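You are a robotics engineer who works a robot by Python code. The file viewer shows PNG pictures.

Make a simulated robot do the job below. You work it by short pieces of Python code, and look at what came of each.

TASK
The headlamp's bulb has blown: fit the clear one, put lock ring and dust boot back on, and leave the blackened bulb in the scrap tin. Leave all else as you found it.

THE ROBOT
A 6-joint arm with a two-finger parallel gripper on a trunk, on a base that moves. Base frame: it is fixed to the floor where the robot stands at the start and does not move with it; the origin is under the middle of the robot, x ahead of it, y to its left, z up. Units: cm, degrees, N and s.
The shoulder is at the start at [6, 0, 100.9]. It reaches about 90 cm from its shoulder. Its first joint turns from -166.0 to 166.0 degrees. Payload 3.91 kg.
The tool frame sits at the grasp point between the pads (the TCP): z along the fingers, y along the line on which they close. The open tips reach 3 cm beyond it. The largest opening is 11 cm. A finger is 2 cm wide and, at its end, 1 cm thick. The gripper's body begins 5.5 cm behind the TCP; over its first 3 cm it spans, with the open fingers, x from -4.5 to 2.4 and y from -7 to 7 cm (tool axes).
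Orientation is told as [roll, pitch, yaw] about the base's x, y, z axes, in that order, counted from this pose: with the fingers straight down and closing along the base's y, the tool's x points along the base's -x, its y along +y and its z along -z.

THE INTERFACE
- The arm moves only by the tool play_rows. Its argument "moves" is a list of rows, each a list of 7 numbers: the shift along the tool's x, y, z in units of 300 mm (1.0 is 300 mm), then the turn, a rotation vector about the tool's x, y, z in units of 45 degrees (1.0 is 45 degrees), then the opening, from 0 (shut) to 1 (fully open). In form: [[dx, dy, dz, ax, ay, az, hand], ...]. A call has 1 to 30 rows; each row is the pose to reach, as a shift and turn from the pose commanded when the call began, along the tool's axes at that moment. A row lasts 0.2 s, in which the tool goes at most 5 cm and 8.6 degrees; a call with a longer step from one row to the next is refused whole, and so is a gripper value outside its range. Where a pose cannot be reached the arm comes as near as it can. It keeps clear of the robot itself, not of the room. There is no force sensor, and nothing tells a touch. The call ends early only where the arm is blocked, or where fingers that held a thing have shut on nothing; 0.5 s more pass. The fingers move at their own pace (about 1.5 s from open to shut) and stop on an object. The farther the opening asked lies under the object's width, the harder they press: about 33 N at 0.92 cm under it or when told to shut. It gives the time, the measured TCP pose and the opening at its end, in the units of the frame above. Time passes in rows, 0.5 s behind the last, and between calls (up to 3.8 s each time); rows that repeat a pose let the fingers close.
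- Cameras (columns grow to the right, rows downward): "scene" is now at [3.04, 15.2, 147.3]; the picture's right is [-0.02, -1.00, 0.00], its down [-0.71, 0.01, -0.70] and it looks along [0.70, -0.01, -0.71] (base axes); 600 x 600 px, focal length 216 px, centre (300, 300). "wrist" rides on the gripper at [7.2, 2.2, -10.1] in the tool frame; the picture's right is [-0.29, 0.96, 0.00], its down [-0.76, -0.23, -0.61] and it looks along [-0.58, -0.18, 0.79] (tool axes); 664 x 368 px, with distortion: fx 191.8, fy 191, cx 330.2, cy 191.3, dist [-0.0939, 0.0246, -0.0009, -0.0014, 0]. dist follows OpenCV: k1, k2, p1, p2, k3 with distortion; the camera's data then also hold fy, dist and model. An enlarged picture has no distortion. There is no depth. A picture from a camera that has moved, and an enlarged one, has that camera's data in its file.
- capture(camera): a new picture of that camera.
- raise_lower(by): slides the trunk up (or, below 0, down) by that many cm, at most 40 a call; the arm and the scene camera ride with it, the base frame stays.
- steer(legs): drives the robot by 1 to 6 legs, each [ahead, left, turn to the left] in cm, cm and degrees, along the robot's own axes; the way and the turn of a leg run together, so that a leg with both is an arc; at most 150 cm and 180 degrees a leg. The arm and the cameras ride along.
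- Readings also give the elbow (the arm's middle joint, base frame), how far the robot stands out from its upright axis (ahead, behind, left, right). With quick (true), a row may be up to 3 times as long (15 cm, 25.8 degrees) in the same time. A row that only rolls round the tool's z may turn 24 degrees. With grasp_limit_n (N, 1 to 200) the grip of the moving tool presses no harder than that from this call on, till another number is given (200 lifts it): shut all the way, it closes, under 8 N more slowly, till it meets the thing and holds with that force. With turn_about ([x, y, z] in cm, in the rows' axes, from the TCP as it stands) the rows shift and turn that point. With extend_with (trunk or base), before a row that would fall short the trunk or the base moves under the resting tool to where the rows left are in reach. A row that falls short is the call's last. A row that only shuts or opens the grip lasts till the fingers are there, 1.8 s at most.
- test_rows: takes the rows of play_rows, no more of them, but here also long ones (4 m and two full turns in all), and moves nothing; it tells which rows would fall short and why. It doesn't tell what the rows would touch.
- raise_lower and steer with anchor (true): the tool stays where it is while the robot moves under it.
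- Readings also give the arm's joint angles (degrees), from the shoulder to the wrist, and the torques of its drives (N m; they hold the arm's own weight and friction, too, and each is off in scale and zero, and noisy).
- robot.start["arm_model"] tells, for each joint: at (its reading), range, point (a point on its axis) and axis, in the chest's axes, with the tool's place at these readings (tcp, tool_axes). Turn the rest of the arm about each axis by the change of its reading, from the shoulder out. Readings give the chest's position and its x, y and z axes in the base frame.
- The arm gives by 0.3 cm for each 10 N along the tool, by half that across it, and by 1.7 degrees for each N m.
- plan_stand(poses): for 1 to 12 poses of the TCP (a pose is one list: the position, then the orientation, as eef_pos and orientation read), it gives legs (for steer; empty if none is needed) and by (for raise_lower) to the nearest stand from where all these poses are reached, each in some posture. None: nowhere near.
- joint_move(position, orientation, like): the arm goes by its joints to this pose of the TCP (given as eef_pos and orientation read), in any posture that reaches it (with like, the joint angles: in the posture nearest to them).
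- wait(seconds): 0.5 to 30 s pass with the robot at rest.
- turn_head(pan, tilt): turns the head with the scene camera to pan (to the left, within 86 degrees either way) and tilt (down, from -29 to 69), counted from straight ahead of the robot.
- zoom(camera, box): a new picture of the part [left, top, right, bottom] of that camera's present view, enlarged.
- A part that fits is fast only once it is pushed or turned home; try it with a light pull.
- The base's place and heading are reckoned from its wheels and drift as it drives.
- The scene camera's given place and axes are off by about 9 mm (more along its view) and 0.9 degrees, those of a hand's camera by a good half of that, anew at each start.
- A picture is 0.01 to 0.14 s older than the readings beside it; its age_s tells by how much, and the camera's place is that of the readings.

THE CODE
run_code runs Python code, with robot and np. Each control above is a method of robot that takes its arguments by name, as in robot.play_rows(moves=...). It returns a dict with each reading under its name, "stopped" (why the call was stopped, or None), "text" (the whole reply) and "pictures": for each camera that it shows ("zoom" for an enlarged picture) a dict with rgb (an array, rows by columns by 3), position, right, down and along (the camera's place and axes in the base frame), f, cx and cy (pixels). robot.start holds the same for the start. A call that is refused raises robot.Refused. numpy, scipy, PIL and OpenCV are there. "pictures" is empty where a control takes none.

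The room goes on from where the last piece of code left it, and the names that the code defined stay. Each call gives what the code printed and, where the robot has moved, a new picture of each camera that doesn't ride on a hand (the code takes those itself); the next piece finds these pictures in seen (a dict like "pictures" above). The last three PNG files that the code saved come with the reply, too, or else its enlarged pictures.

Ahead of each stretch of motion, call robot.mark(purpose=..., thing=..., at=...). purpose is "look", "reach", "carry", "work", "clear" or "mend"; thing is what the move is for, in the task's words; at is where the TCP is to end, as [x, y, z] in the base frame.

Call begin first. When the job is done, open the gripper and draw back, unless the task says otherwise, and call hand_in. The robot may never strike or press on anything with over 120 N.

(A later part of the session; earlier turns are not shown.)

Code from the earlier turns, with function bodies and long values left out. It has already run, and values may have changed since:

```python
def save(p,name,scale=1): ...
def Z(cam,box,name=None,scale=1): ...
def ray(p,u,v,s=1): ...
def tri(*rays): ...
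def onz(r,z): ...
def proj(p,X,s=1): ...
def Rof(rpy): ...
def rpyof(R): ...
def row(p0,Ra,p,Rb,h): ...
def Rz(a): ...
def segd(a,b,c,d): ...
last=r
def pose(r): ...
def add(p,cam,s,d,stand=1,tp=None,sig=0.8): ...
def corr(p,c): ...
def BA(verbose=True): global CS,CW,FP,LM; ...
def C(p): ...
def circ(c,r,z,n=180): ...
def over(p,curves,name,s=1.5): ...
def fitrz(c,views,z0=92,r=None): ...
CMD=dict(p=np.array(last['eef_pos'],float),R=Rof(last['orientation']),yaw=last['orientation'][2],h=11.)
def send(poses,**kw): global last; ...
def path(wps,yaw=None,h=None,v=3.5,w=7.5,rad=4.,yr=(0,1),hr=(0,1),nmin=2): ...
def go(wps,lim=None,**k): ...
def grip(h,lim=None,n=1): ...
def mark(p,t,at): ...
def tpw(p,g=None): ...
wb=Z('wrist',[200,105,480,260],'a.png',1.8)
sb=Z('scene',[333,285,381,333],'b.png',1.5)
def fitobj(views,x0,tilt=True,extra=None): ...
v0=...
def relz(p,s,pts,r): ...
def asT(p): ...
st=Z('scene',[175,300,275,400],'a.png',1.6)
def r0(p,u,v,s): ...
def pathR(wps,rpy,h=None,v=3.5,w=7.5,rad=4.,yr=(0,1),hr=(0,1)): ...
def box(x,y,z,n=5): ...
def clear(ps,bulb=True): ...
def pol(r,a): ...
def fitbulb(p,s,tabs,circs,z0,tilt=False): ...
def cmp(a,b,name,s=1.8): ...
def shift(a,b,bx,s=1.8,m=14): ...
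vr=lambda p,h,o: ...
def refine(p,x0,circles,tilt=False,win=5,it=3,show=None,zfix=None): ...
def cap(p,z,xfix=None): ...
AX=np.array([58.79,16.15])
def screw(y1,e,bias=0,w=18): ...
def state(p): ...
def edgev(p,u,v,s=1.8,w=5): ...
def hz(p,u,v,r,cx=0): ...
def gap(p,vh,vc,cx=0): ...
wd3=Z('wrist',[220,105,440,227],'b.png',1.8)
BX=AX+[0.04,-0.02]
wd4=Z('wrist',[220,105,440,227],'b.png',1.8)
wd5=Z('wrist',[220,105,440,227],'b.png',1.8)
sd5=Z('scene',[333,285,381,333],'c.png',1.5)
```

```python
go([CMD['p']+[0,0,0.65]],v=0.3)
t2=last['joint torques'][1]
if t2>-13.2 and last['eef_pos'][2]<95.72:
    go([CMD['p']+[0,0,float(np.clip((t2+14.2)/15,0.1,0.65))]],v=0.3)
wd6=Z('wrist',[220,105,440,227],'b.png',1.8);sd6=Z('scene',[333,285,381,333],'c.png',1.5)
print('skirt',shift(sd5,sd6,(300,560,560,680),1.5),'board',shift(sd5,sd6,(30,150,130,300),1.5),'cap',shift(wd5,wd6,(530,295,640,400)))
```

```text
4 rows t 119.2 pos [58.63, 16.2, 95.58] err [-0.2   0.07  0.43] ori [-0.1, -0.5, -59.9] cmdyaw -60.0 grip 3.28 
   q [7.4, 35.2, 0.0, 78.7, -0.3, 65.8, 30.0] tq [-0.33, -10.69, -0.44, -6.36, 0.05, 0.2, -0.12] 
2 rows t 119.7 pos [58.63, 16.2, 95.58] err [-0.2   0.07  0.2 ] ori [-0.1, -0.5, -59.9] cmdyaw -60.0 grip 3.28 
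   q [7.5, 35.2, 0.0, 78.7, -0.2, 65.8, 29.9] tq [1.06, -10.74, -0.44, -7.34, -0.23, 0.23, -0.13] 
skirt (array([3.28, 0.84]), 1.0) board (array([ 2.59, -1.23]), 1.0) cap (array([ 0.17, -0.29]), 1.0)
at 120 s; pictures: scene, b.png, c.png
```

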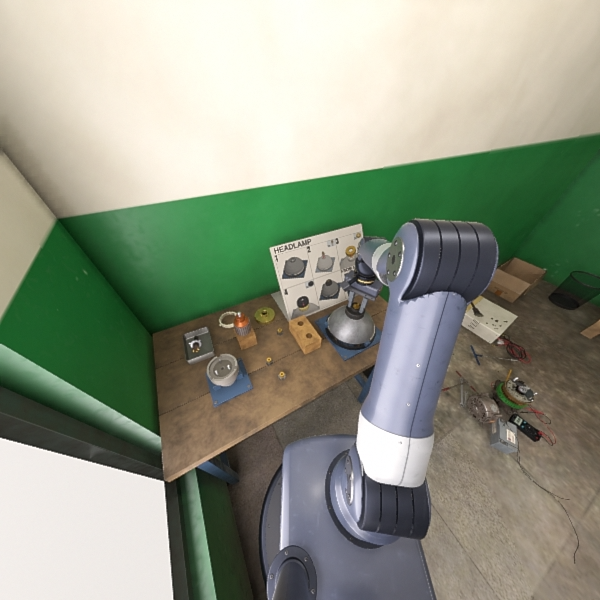

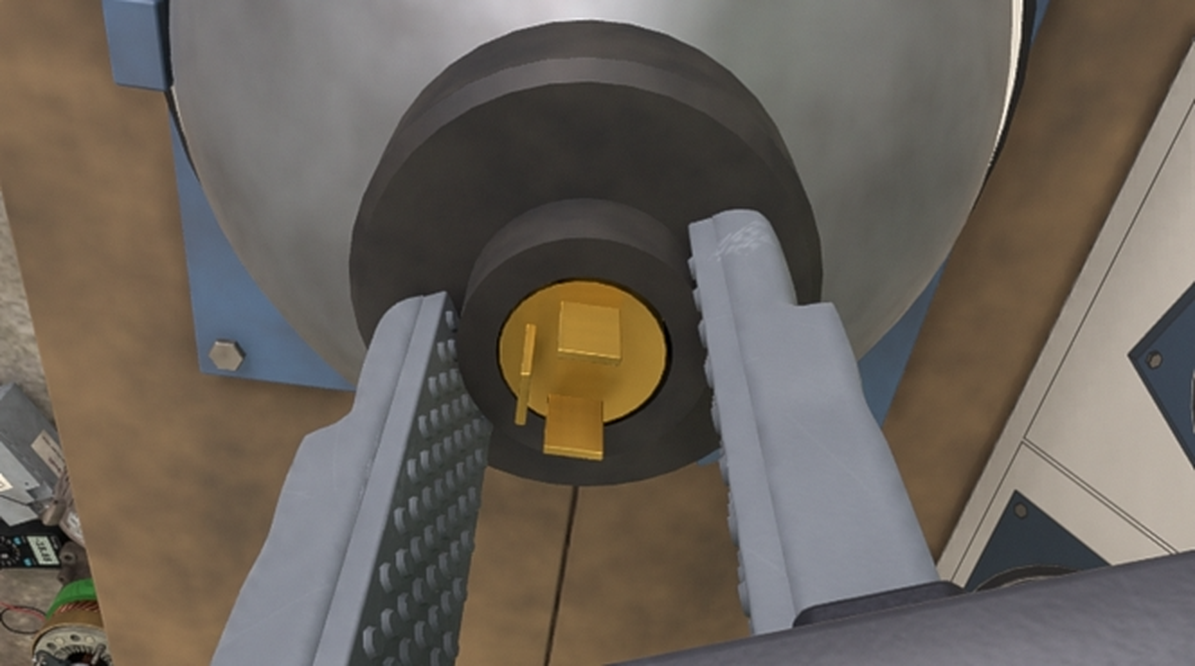

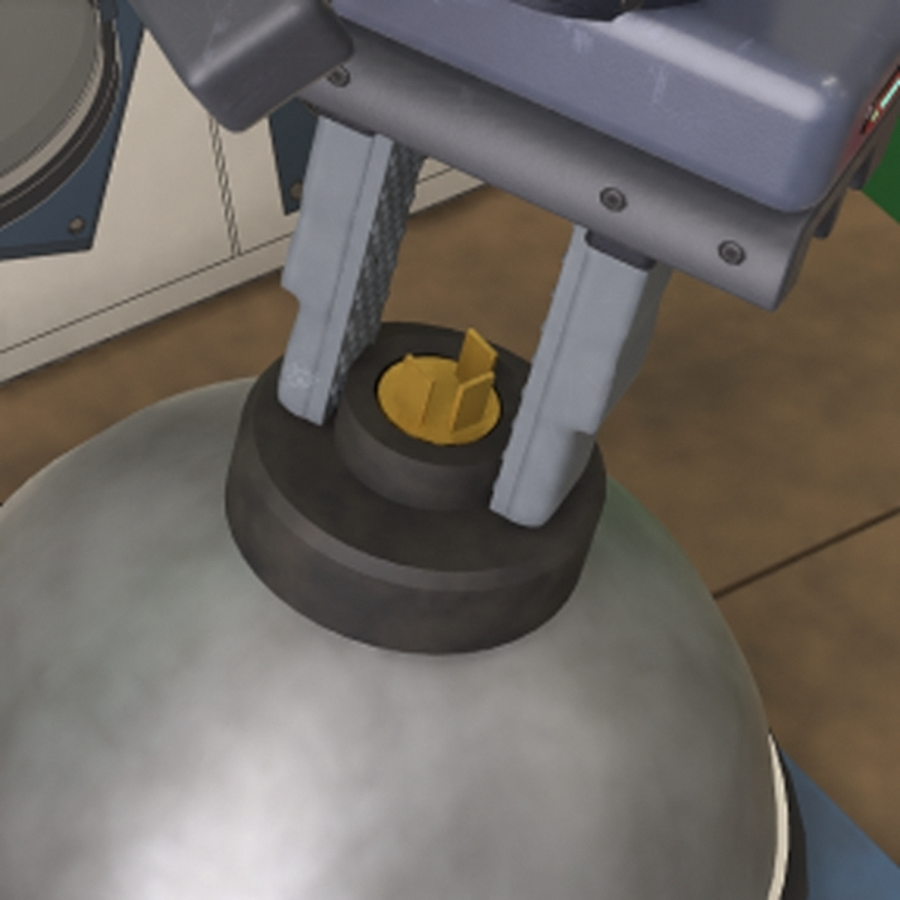

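```python
go([CMD['p']+[0,0,0.32]],v=0.3)
wd7=Z('wrist',[220,105,440,227],'b.png',1.8)
print('cap',shift(wd6,wd7,(530,295,640,400)),'boot in hand',shift(wd6,wd7,(480,40,700,260)))
```

```text
2 rows t 120.2 pos [58.63, 16.19, 95.58] err [-0.2   0.06 -0.12] ori [-0.1, -0.2, -59.8] cmdyaw -60.0 grip 3.28 
   q [7.5, 35.2, 0.0, 78.6, -0.2, 66.0, 29.9] tq [0.95, -13.43, -0.55, -10.55, -0.32, -0.01, -0.11] 
cap (array([-0.15, -0.28]), 1.0) boot in hand (array([0.04, 0.07]), 1.0)
at 120 s; pictures: scene, b.png
```

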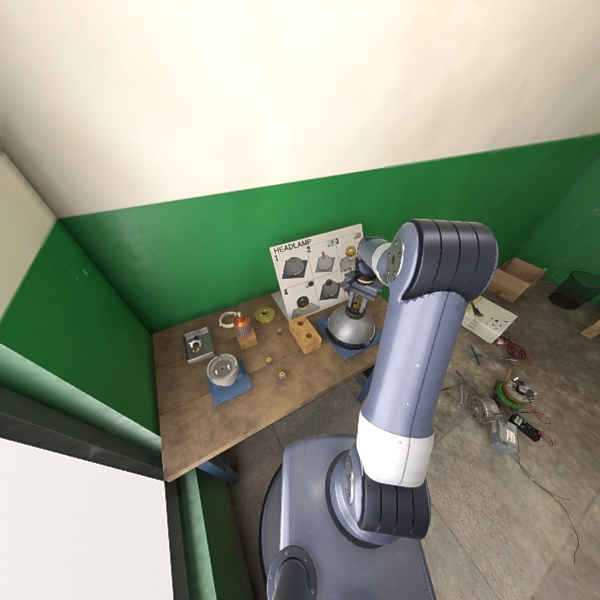

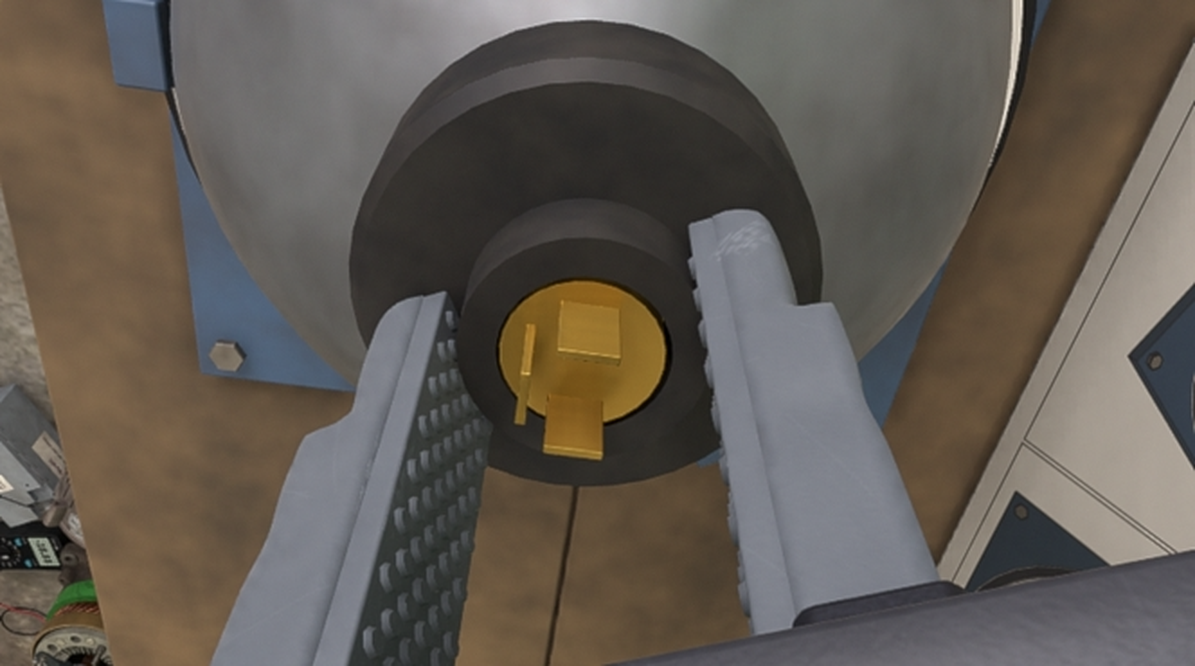

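```python
END=[50,17,113]
mark('clear','dust boot',END)
grip(5.5)
go([[*BX,106],END],h=11,hr=(0,0.7),rad=5,v=3.5)
f1=Z('scene',[310,290,390,370],'a.png',1.5);f2=Z('scene',[170,275,330,435],'b.png',1.6);f3=Z('scene',[175,300,275,400])
cmp(st,f3,'c.png',1.5)
```

```text
1 rows t 121.0 pos [58.77, 15.89, 95.77] err [-0.06 -0.24  0.07] ori [-0.1, -0.2, -59.9] cmdyaw -60.0 grip 5.51 
   q [7.5, 35.2, 0.0, 78.2, -0.2, 66.5, 29.9] tq [-0.31, -11.12, -0.52, -8.23, -0.11, 0.12, -0.05] 
9 rows t 123.3 pos [49.79, 17.02, 113.17] err [-0.21  0.02  0.17] ori [0.3, -0.1, -60.0] cmdyaw -60.0 grip 11.02 
   q [12.9, 15.1, 0.0, 75.2, 0.3, 89.4, 24.4] tq [-0.53, -7.65, -0.48, -9.44, -0.16, 0.13, -0.03]
at 123 s; pictures: scene, a.png, b.png, c.png
```

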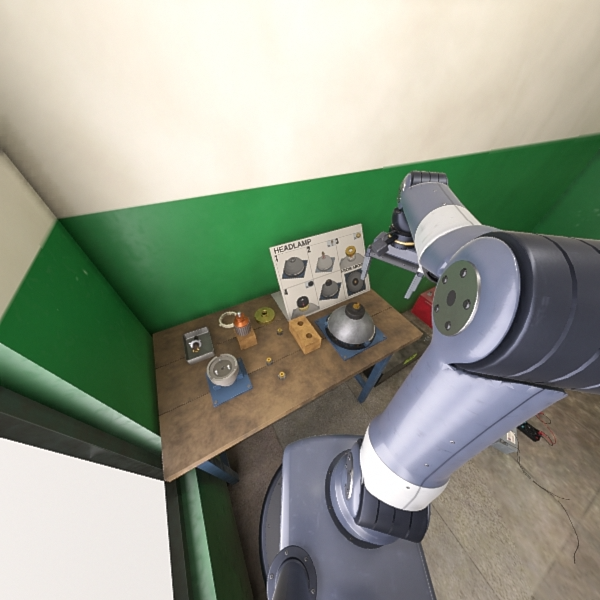

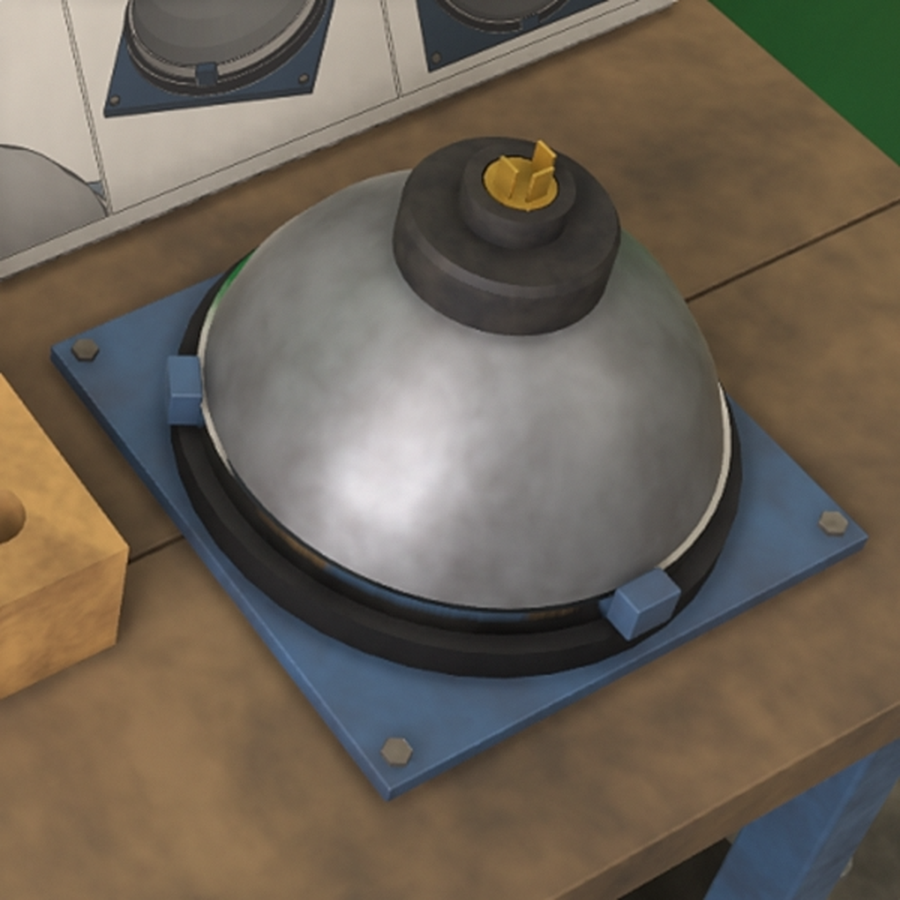

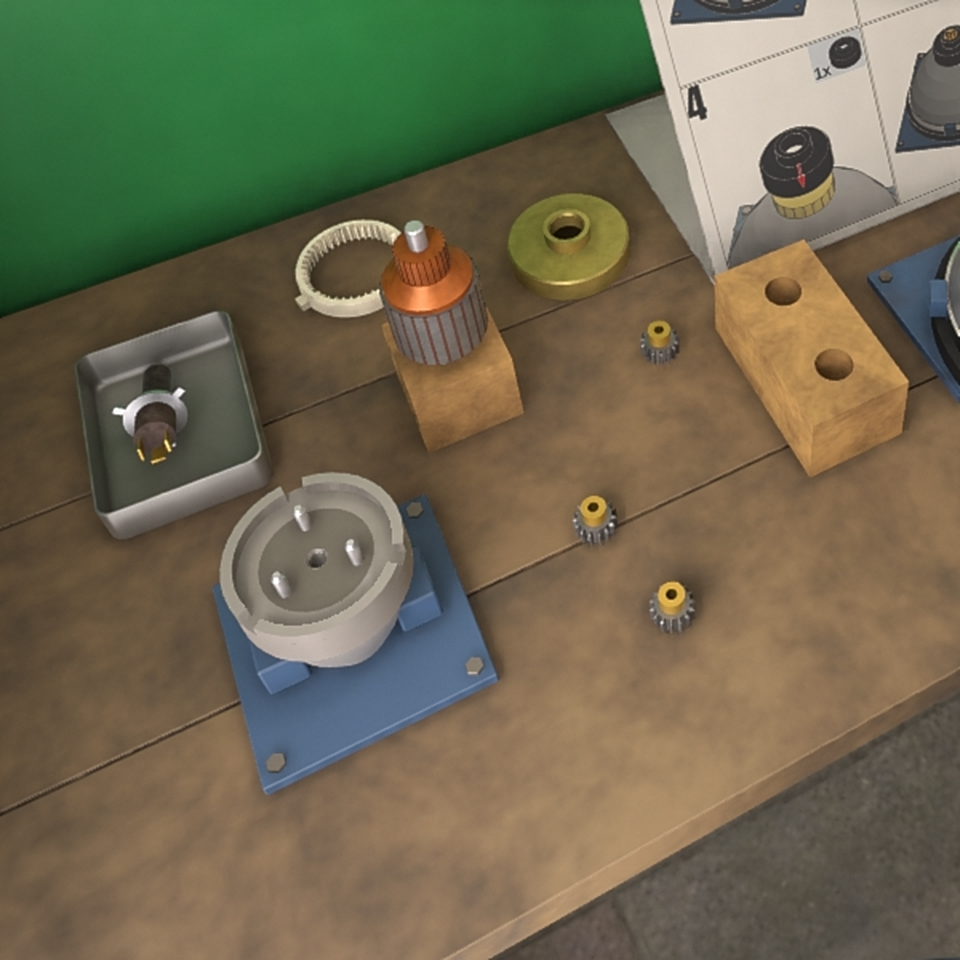

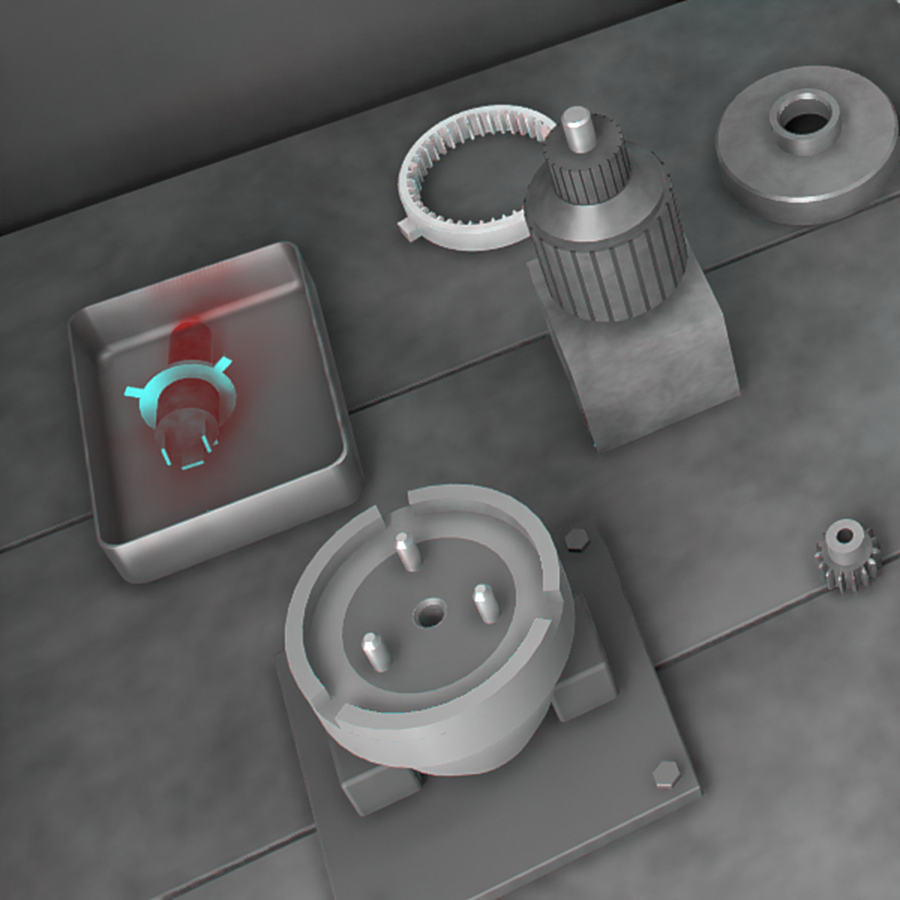

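Request:
hand_in()

```text
Handed in.
```

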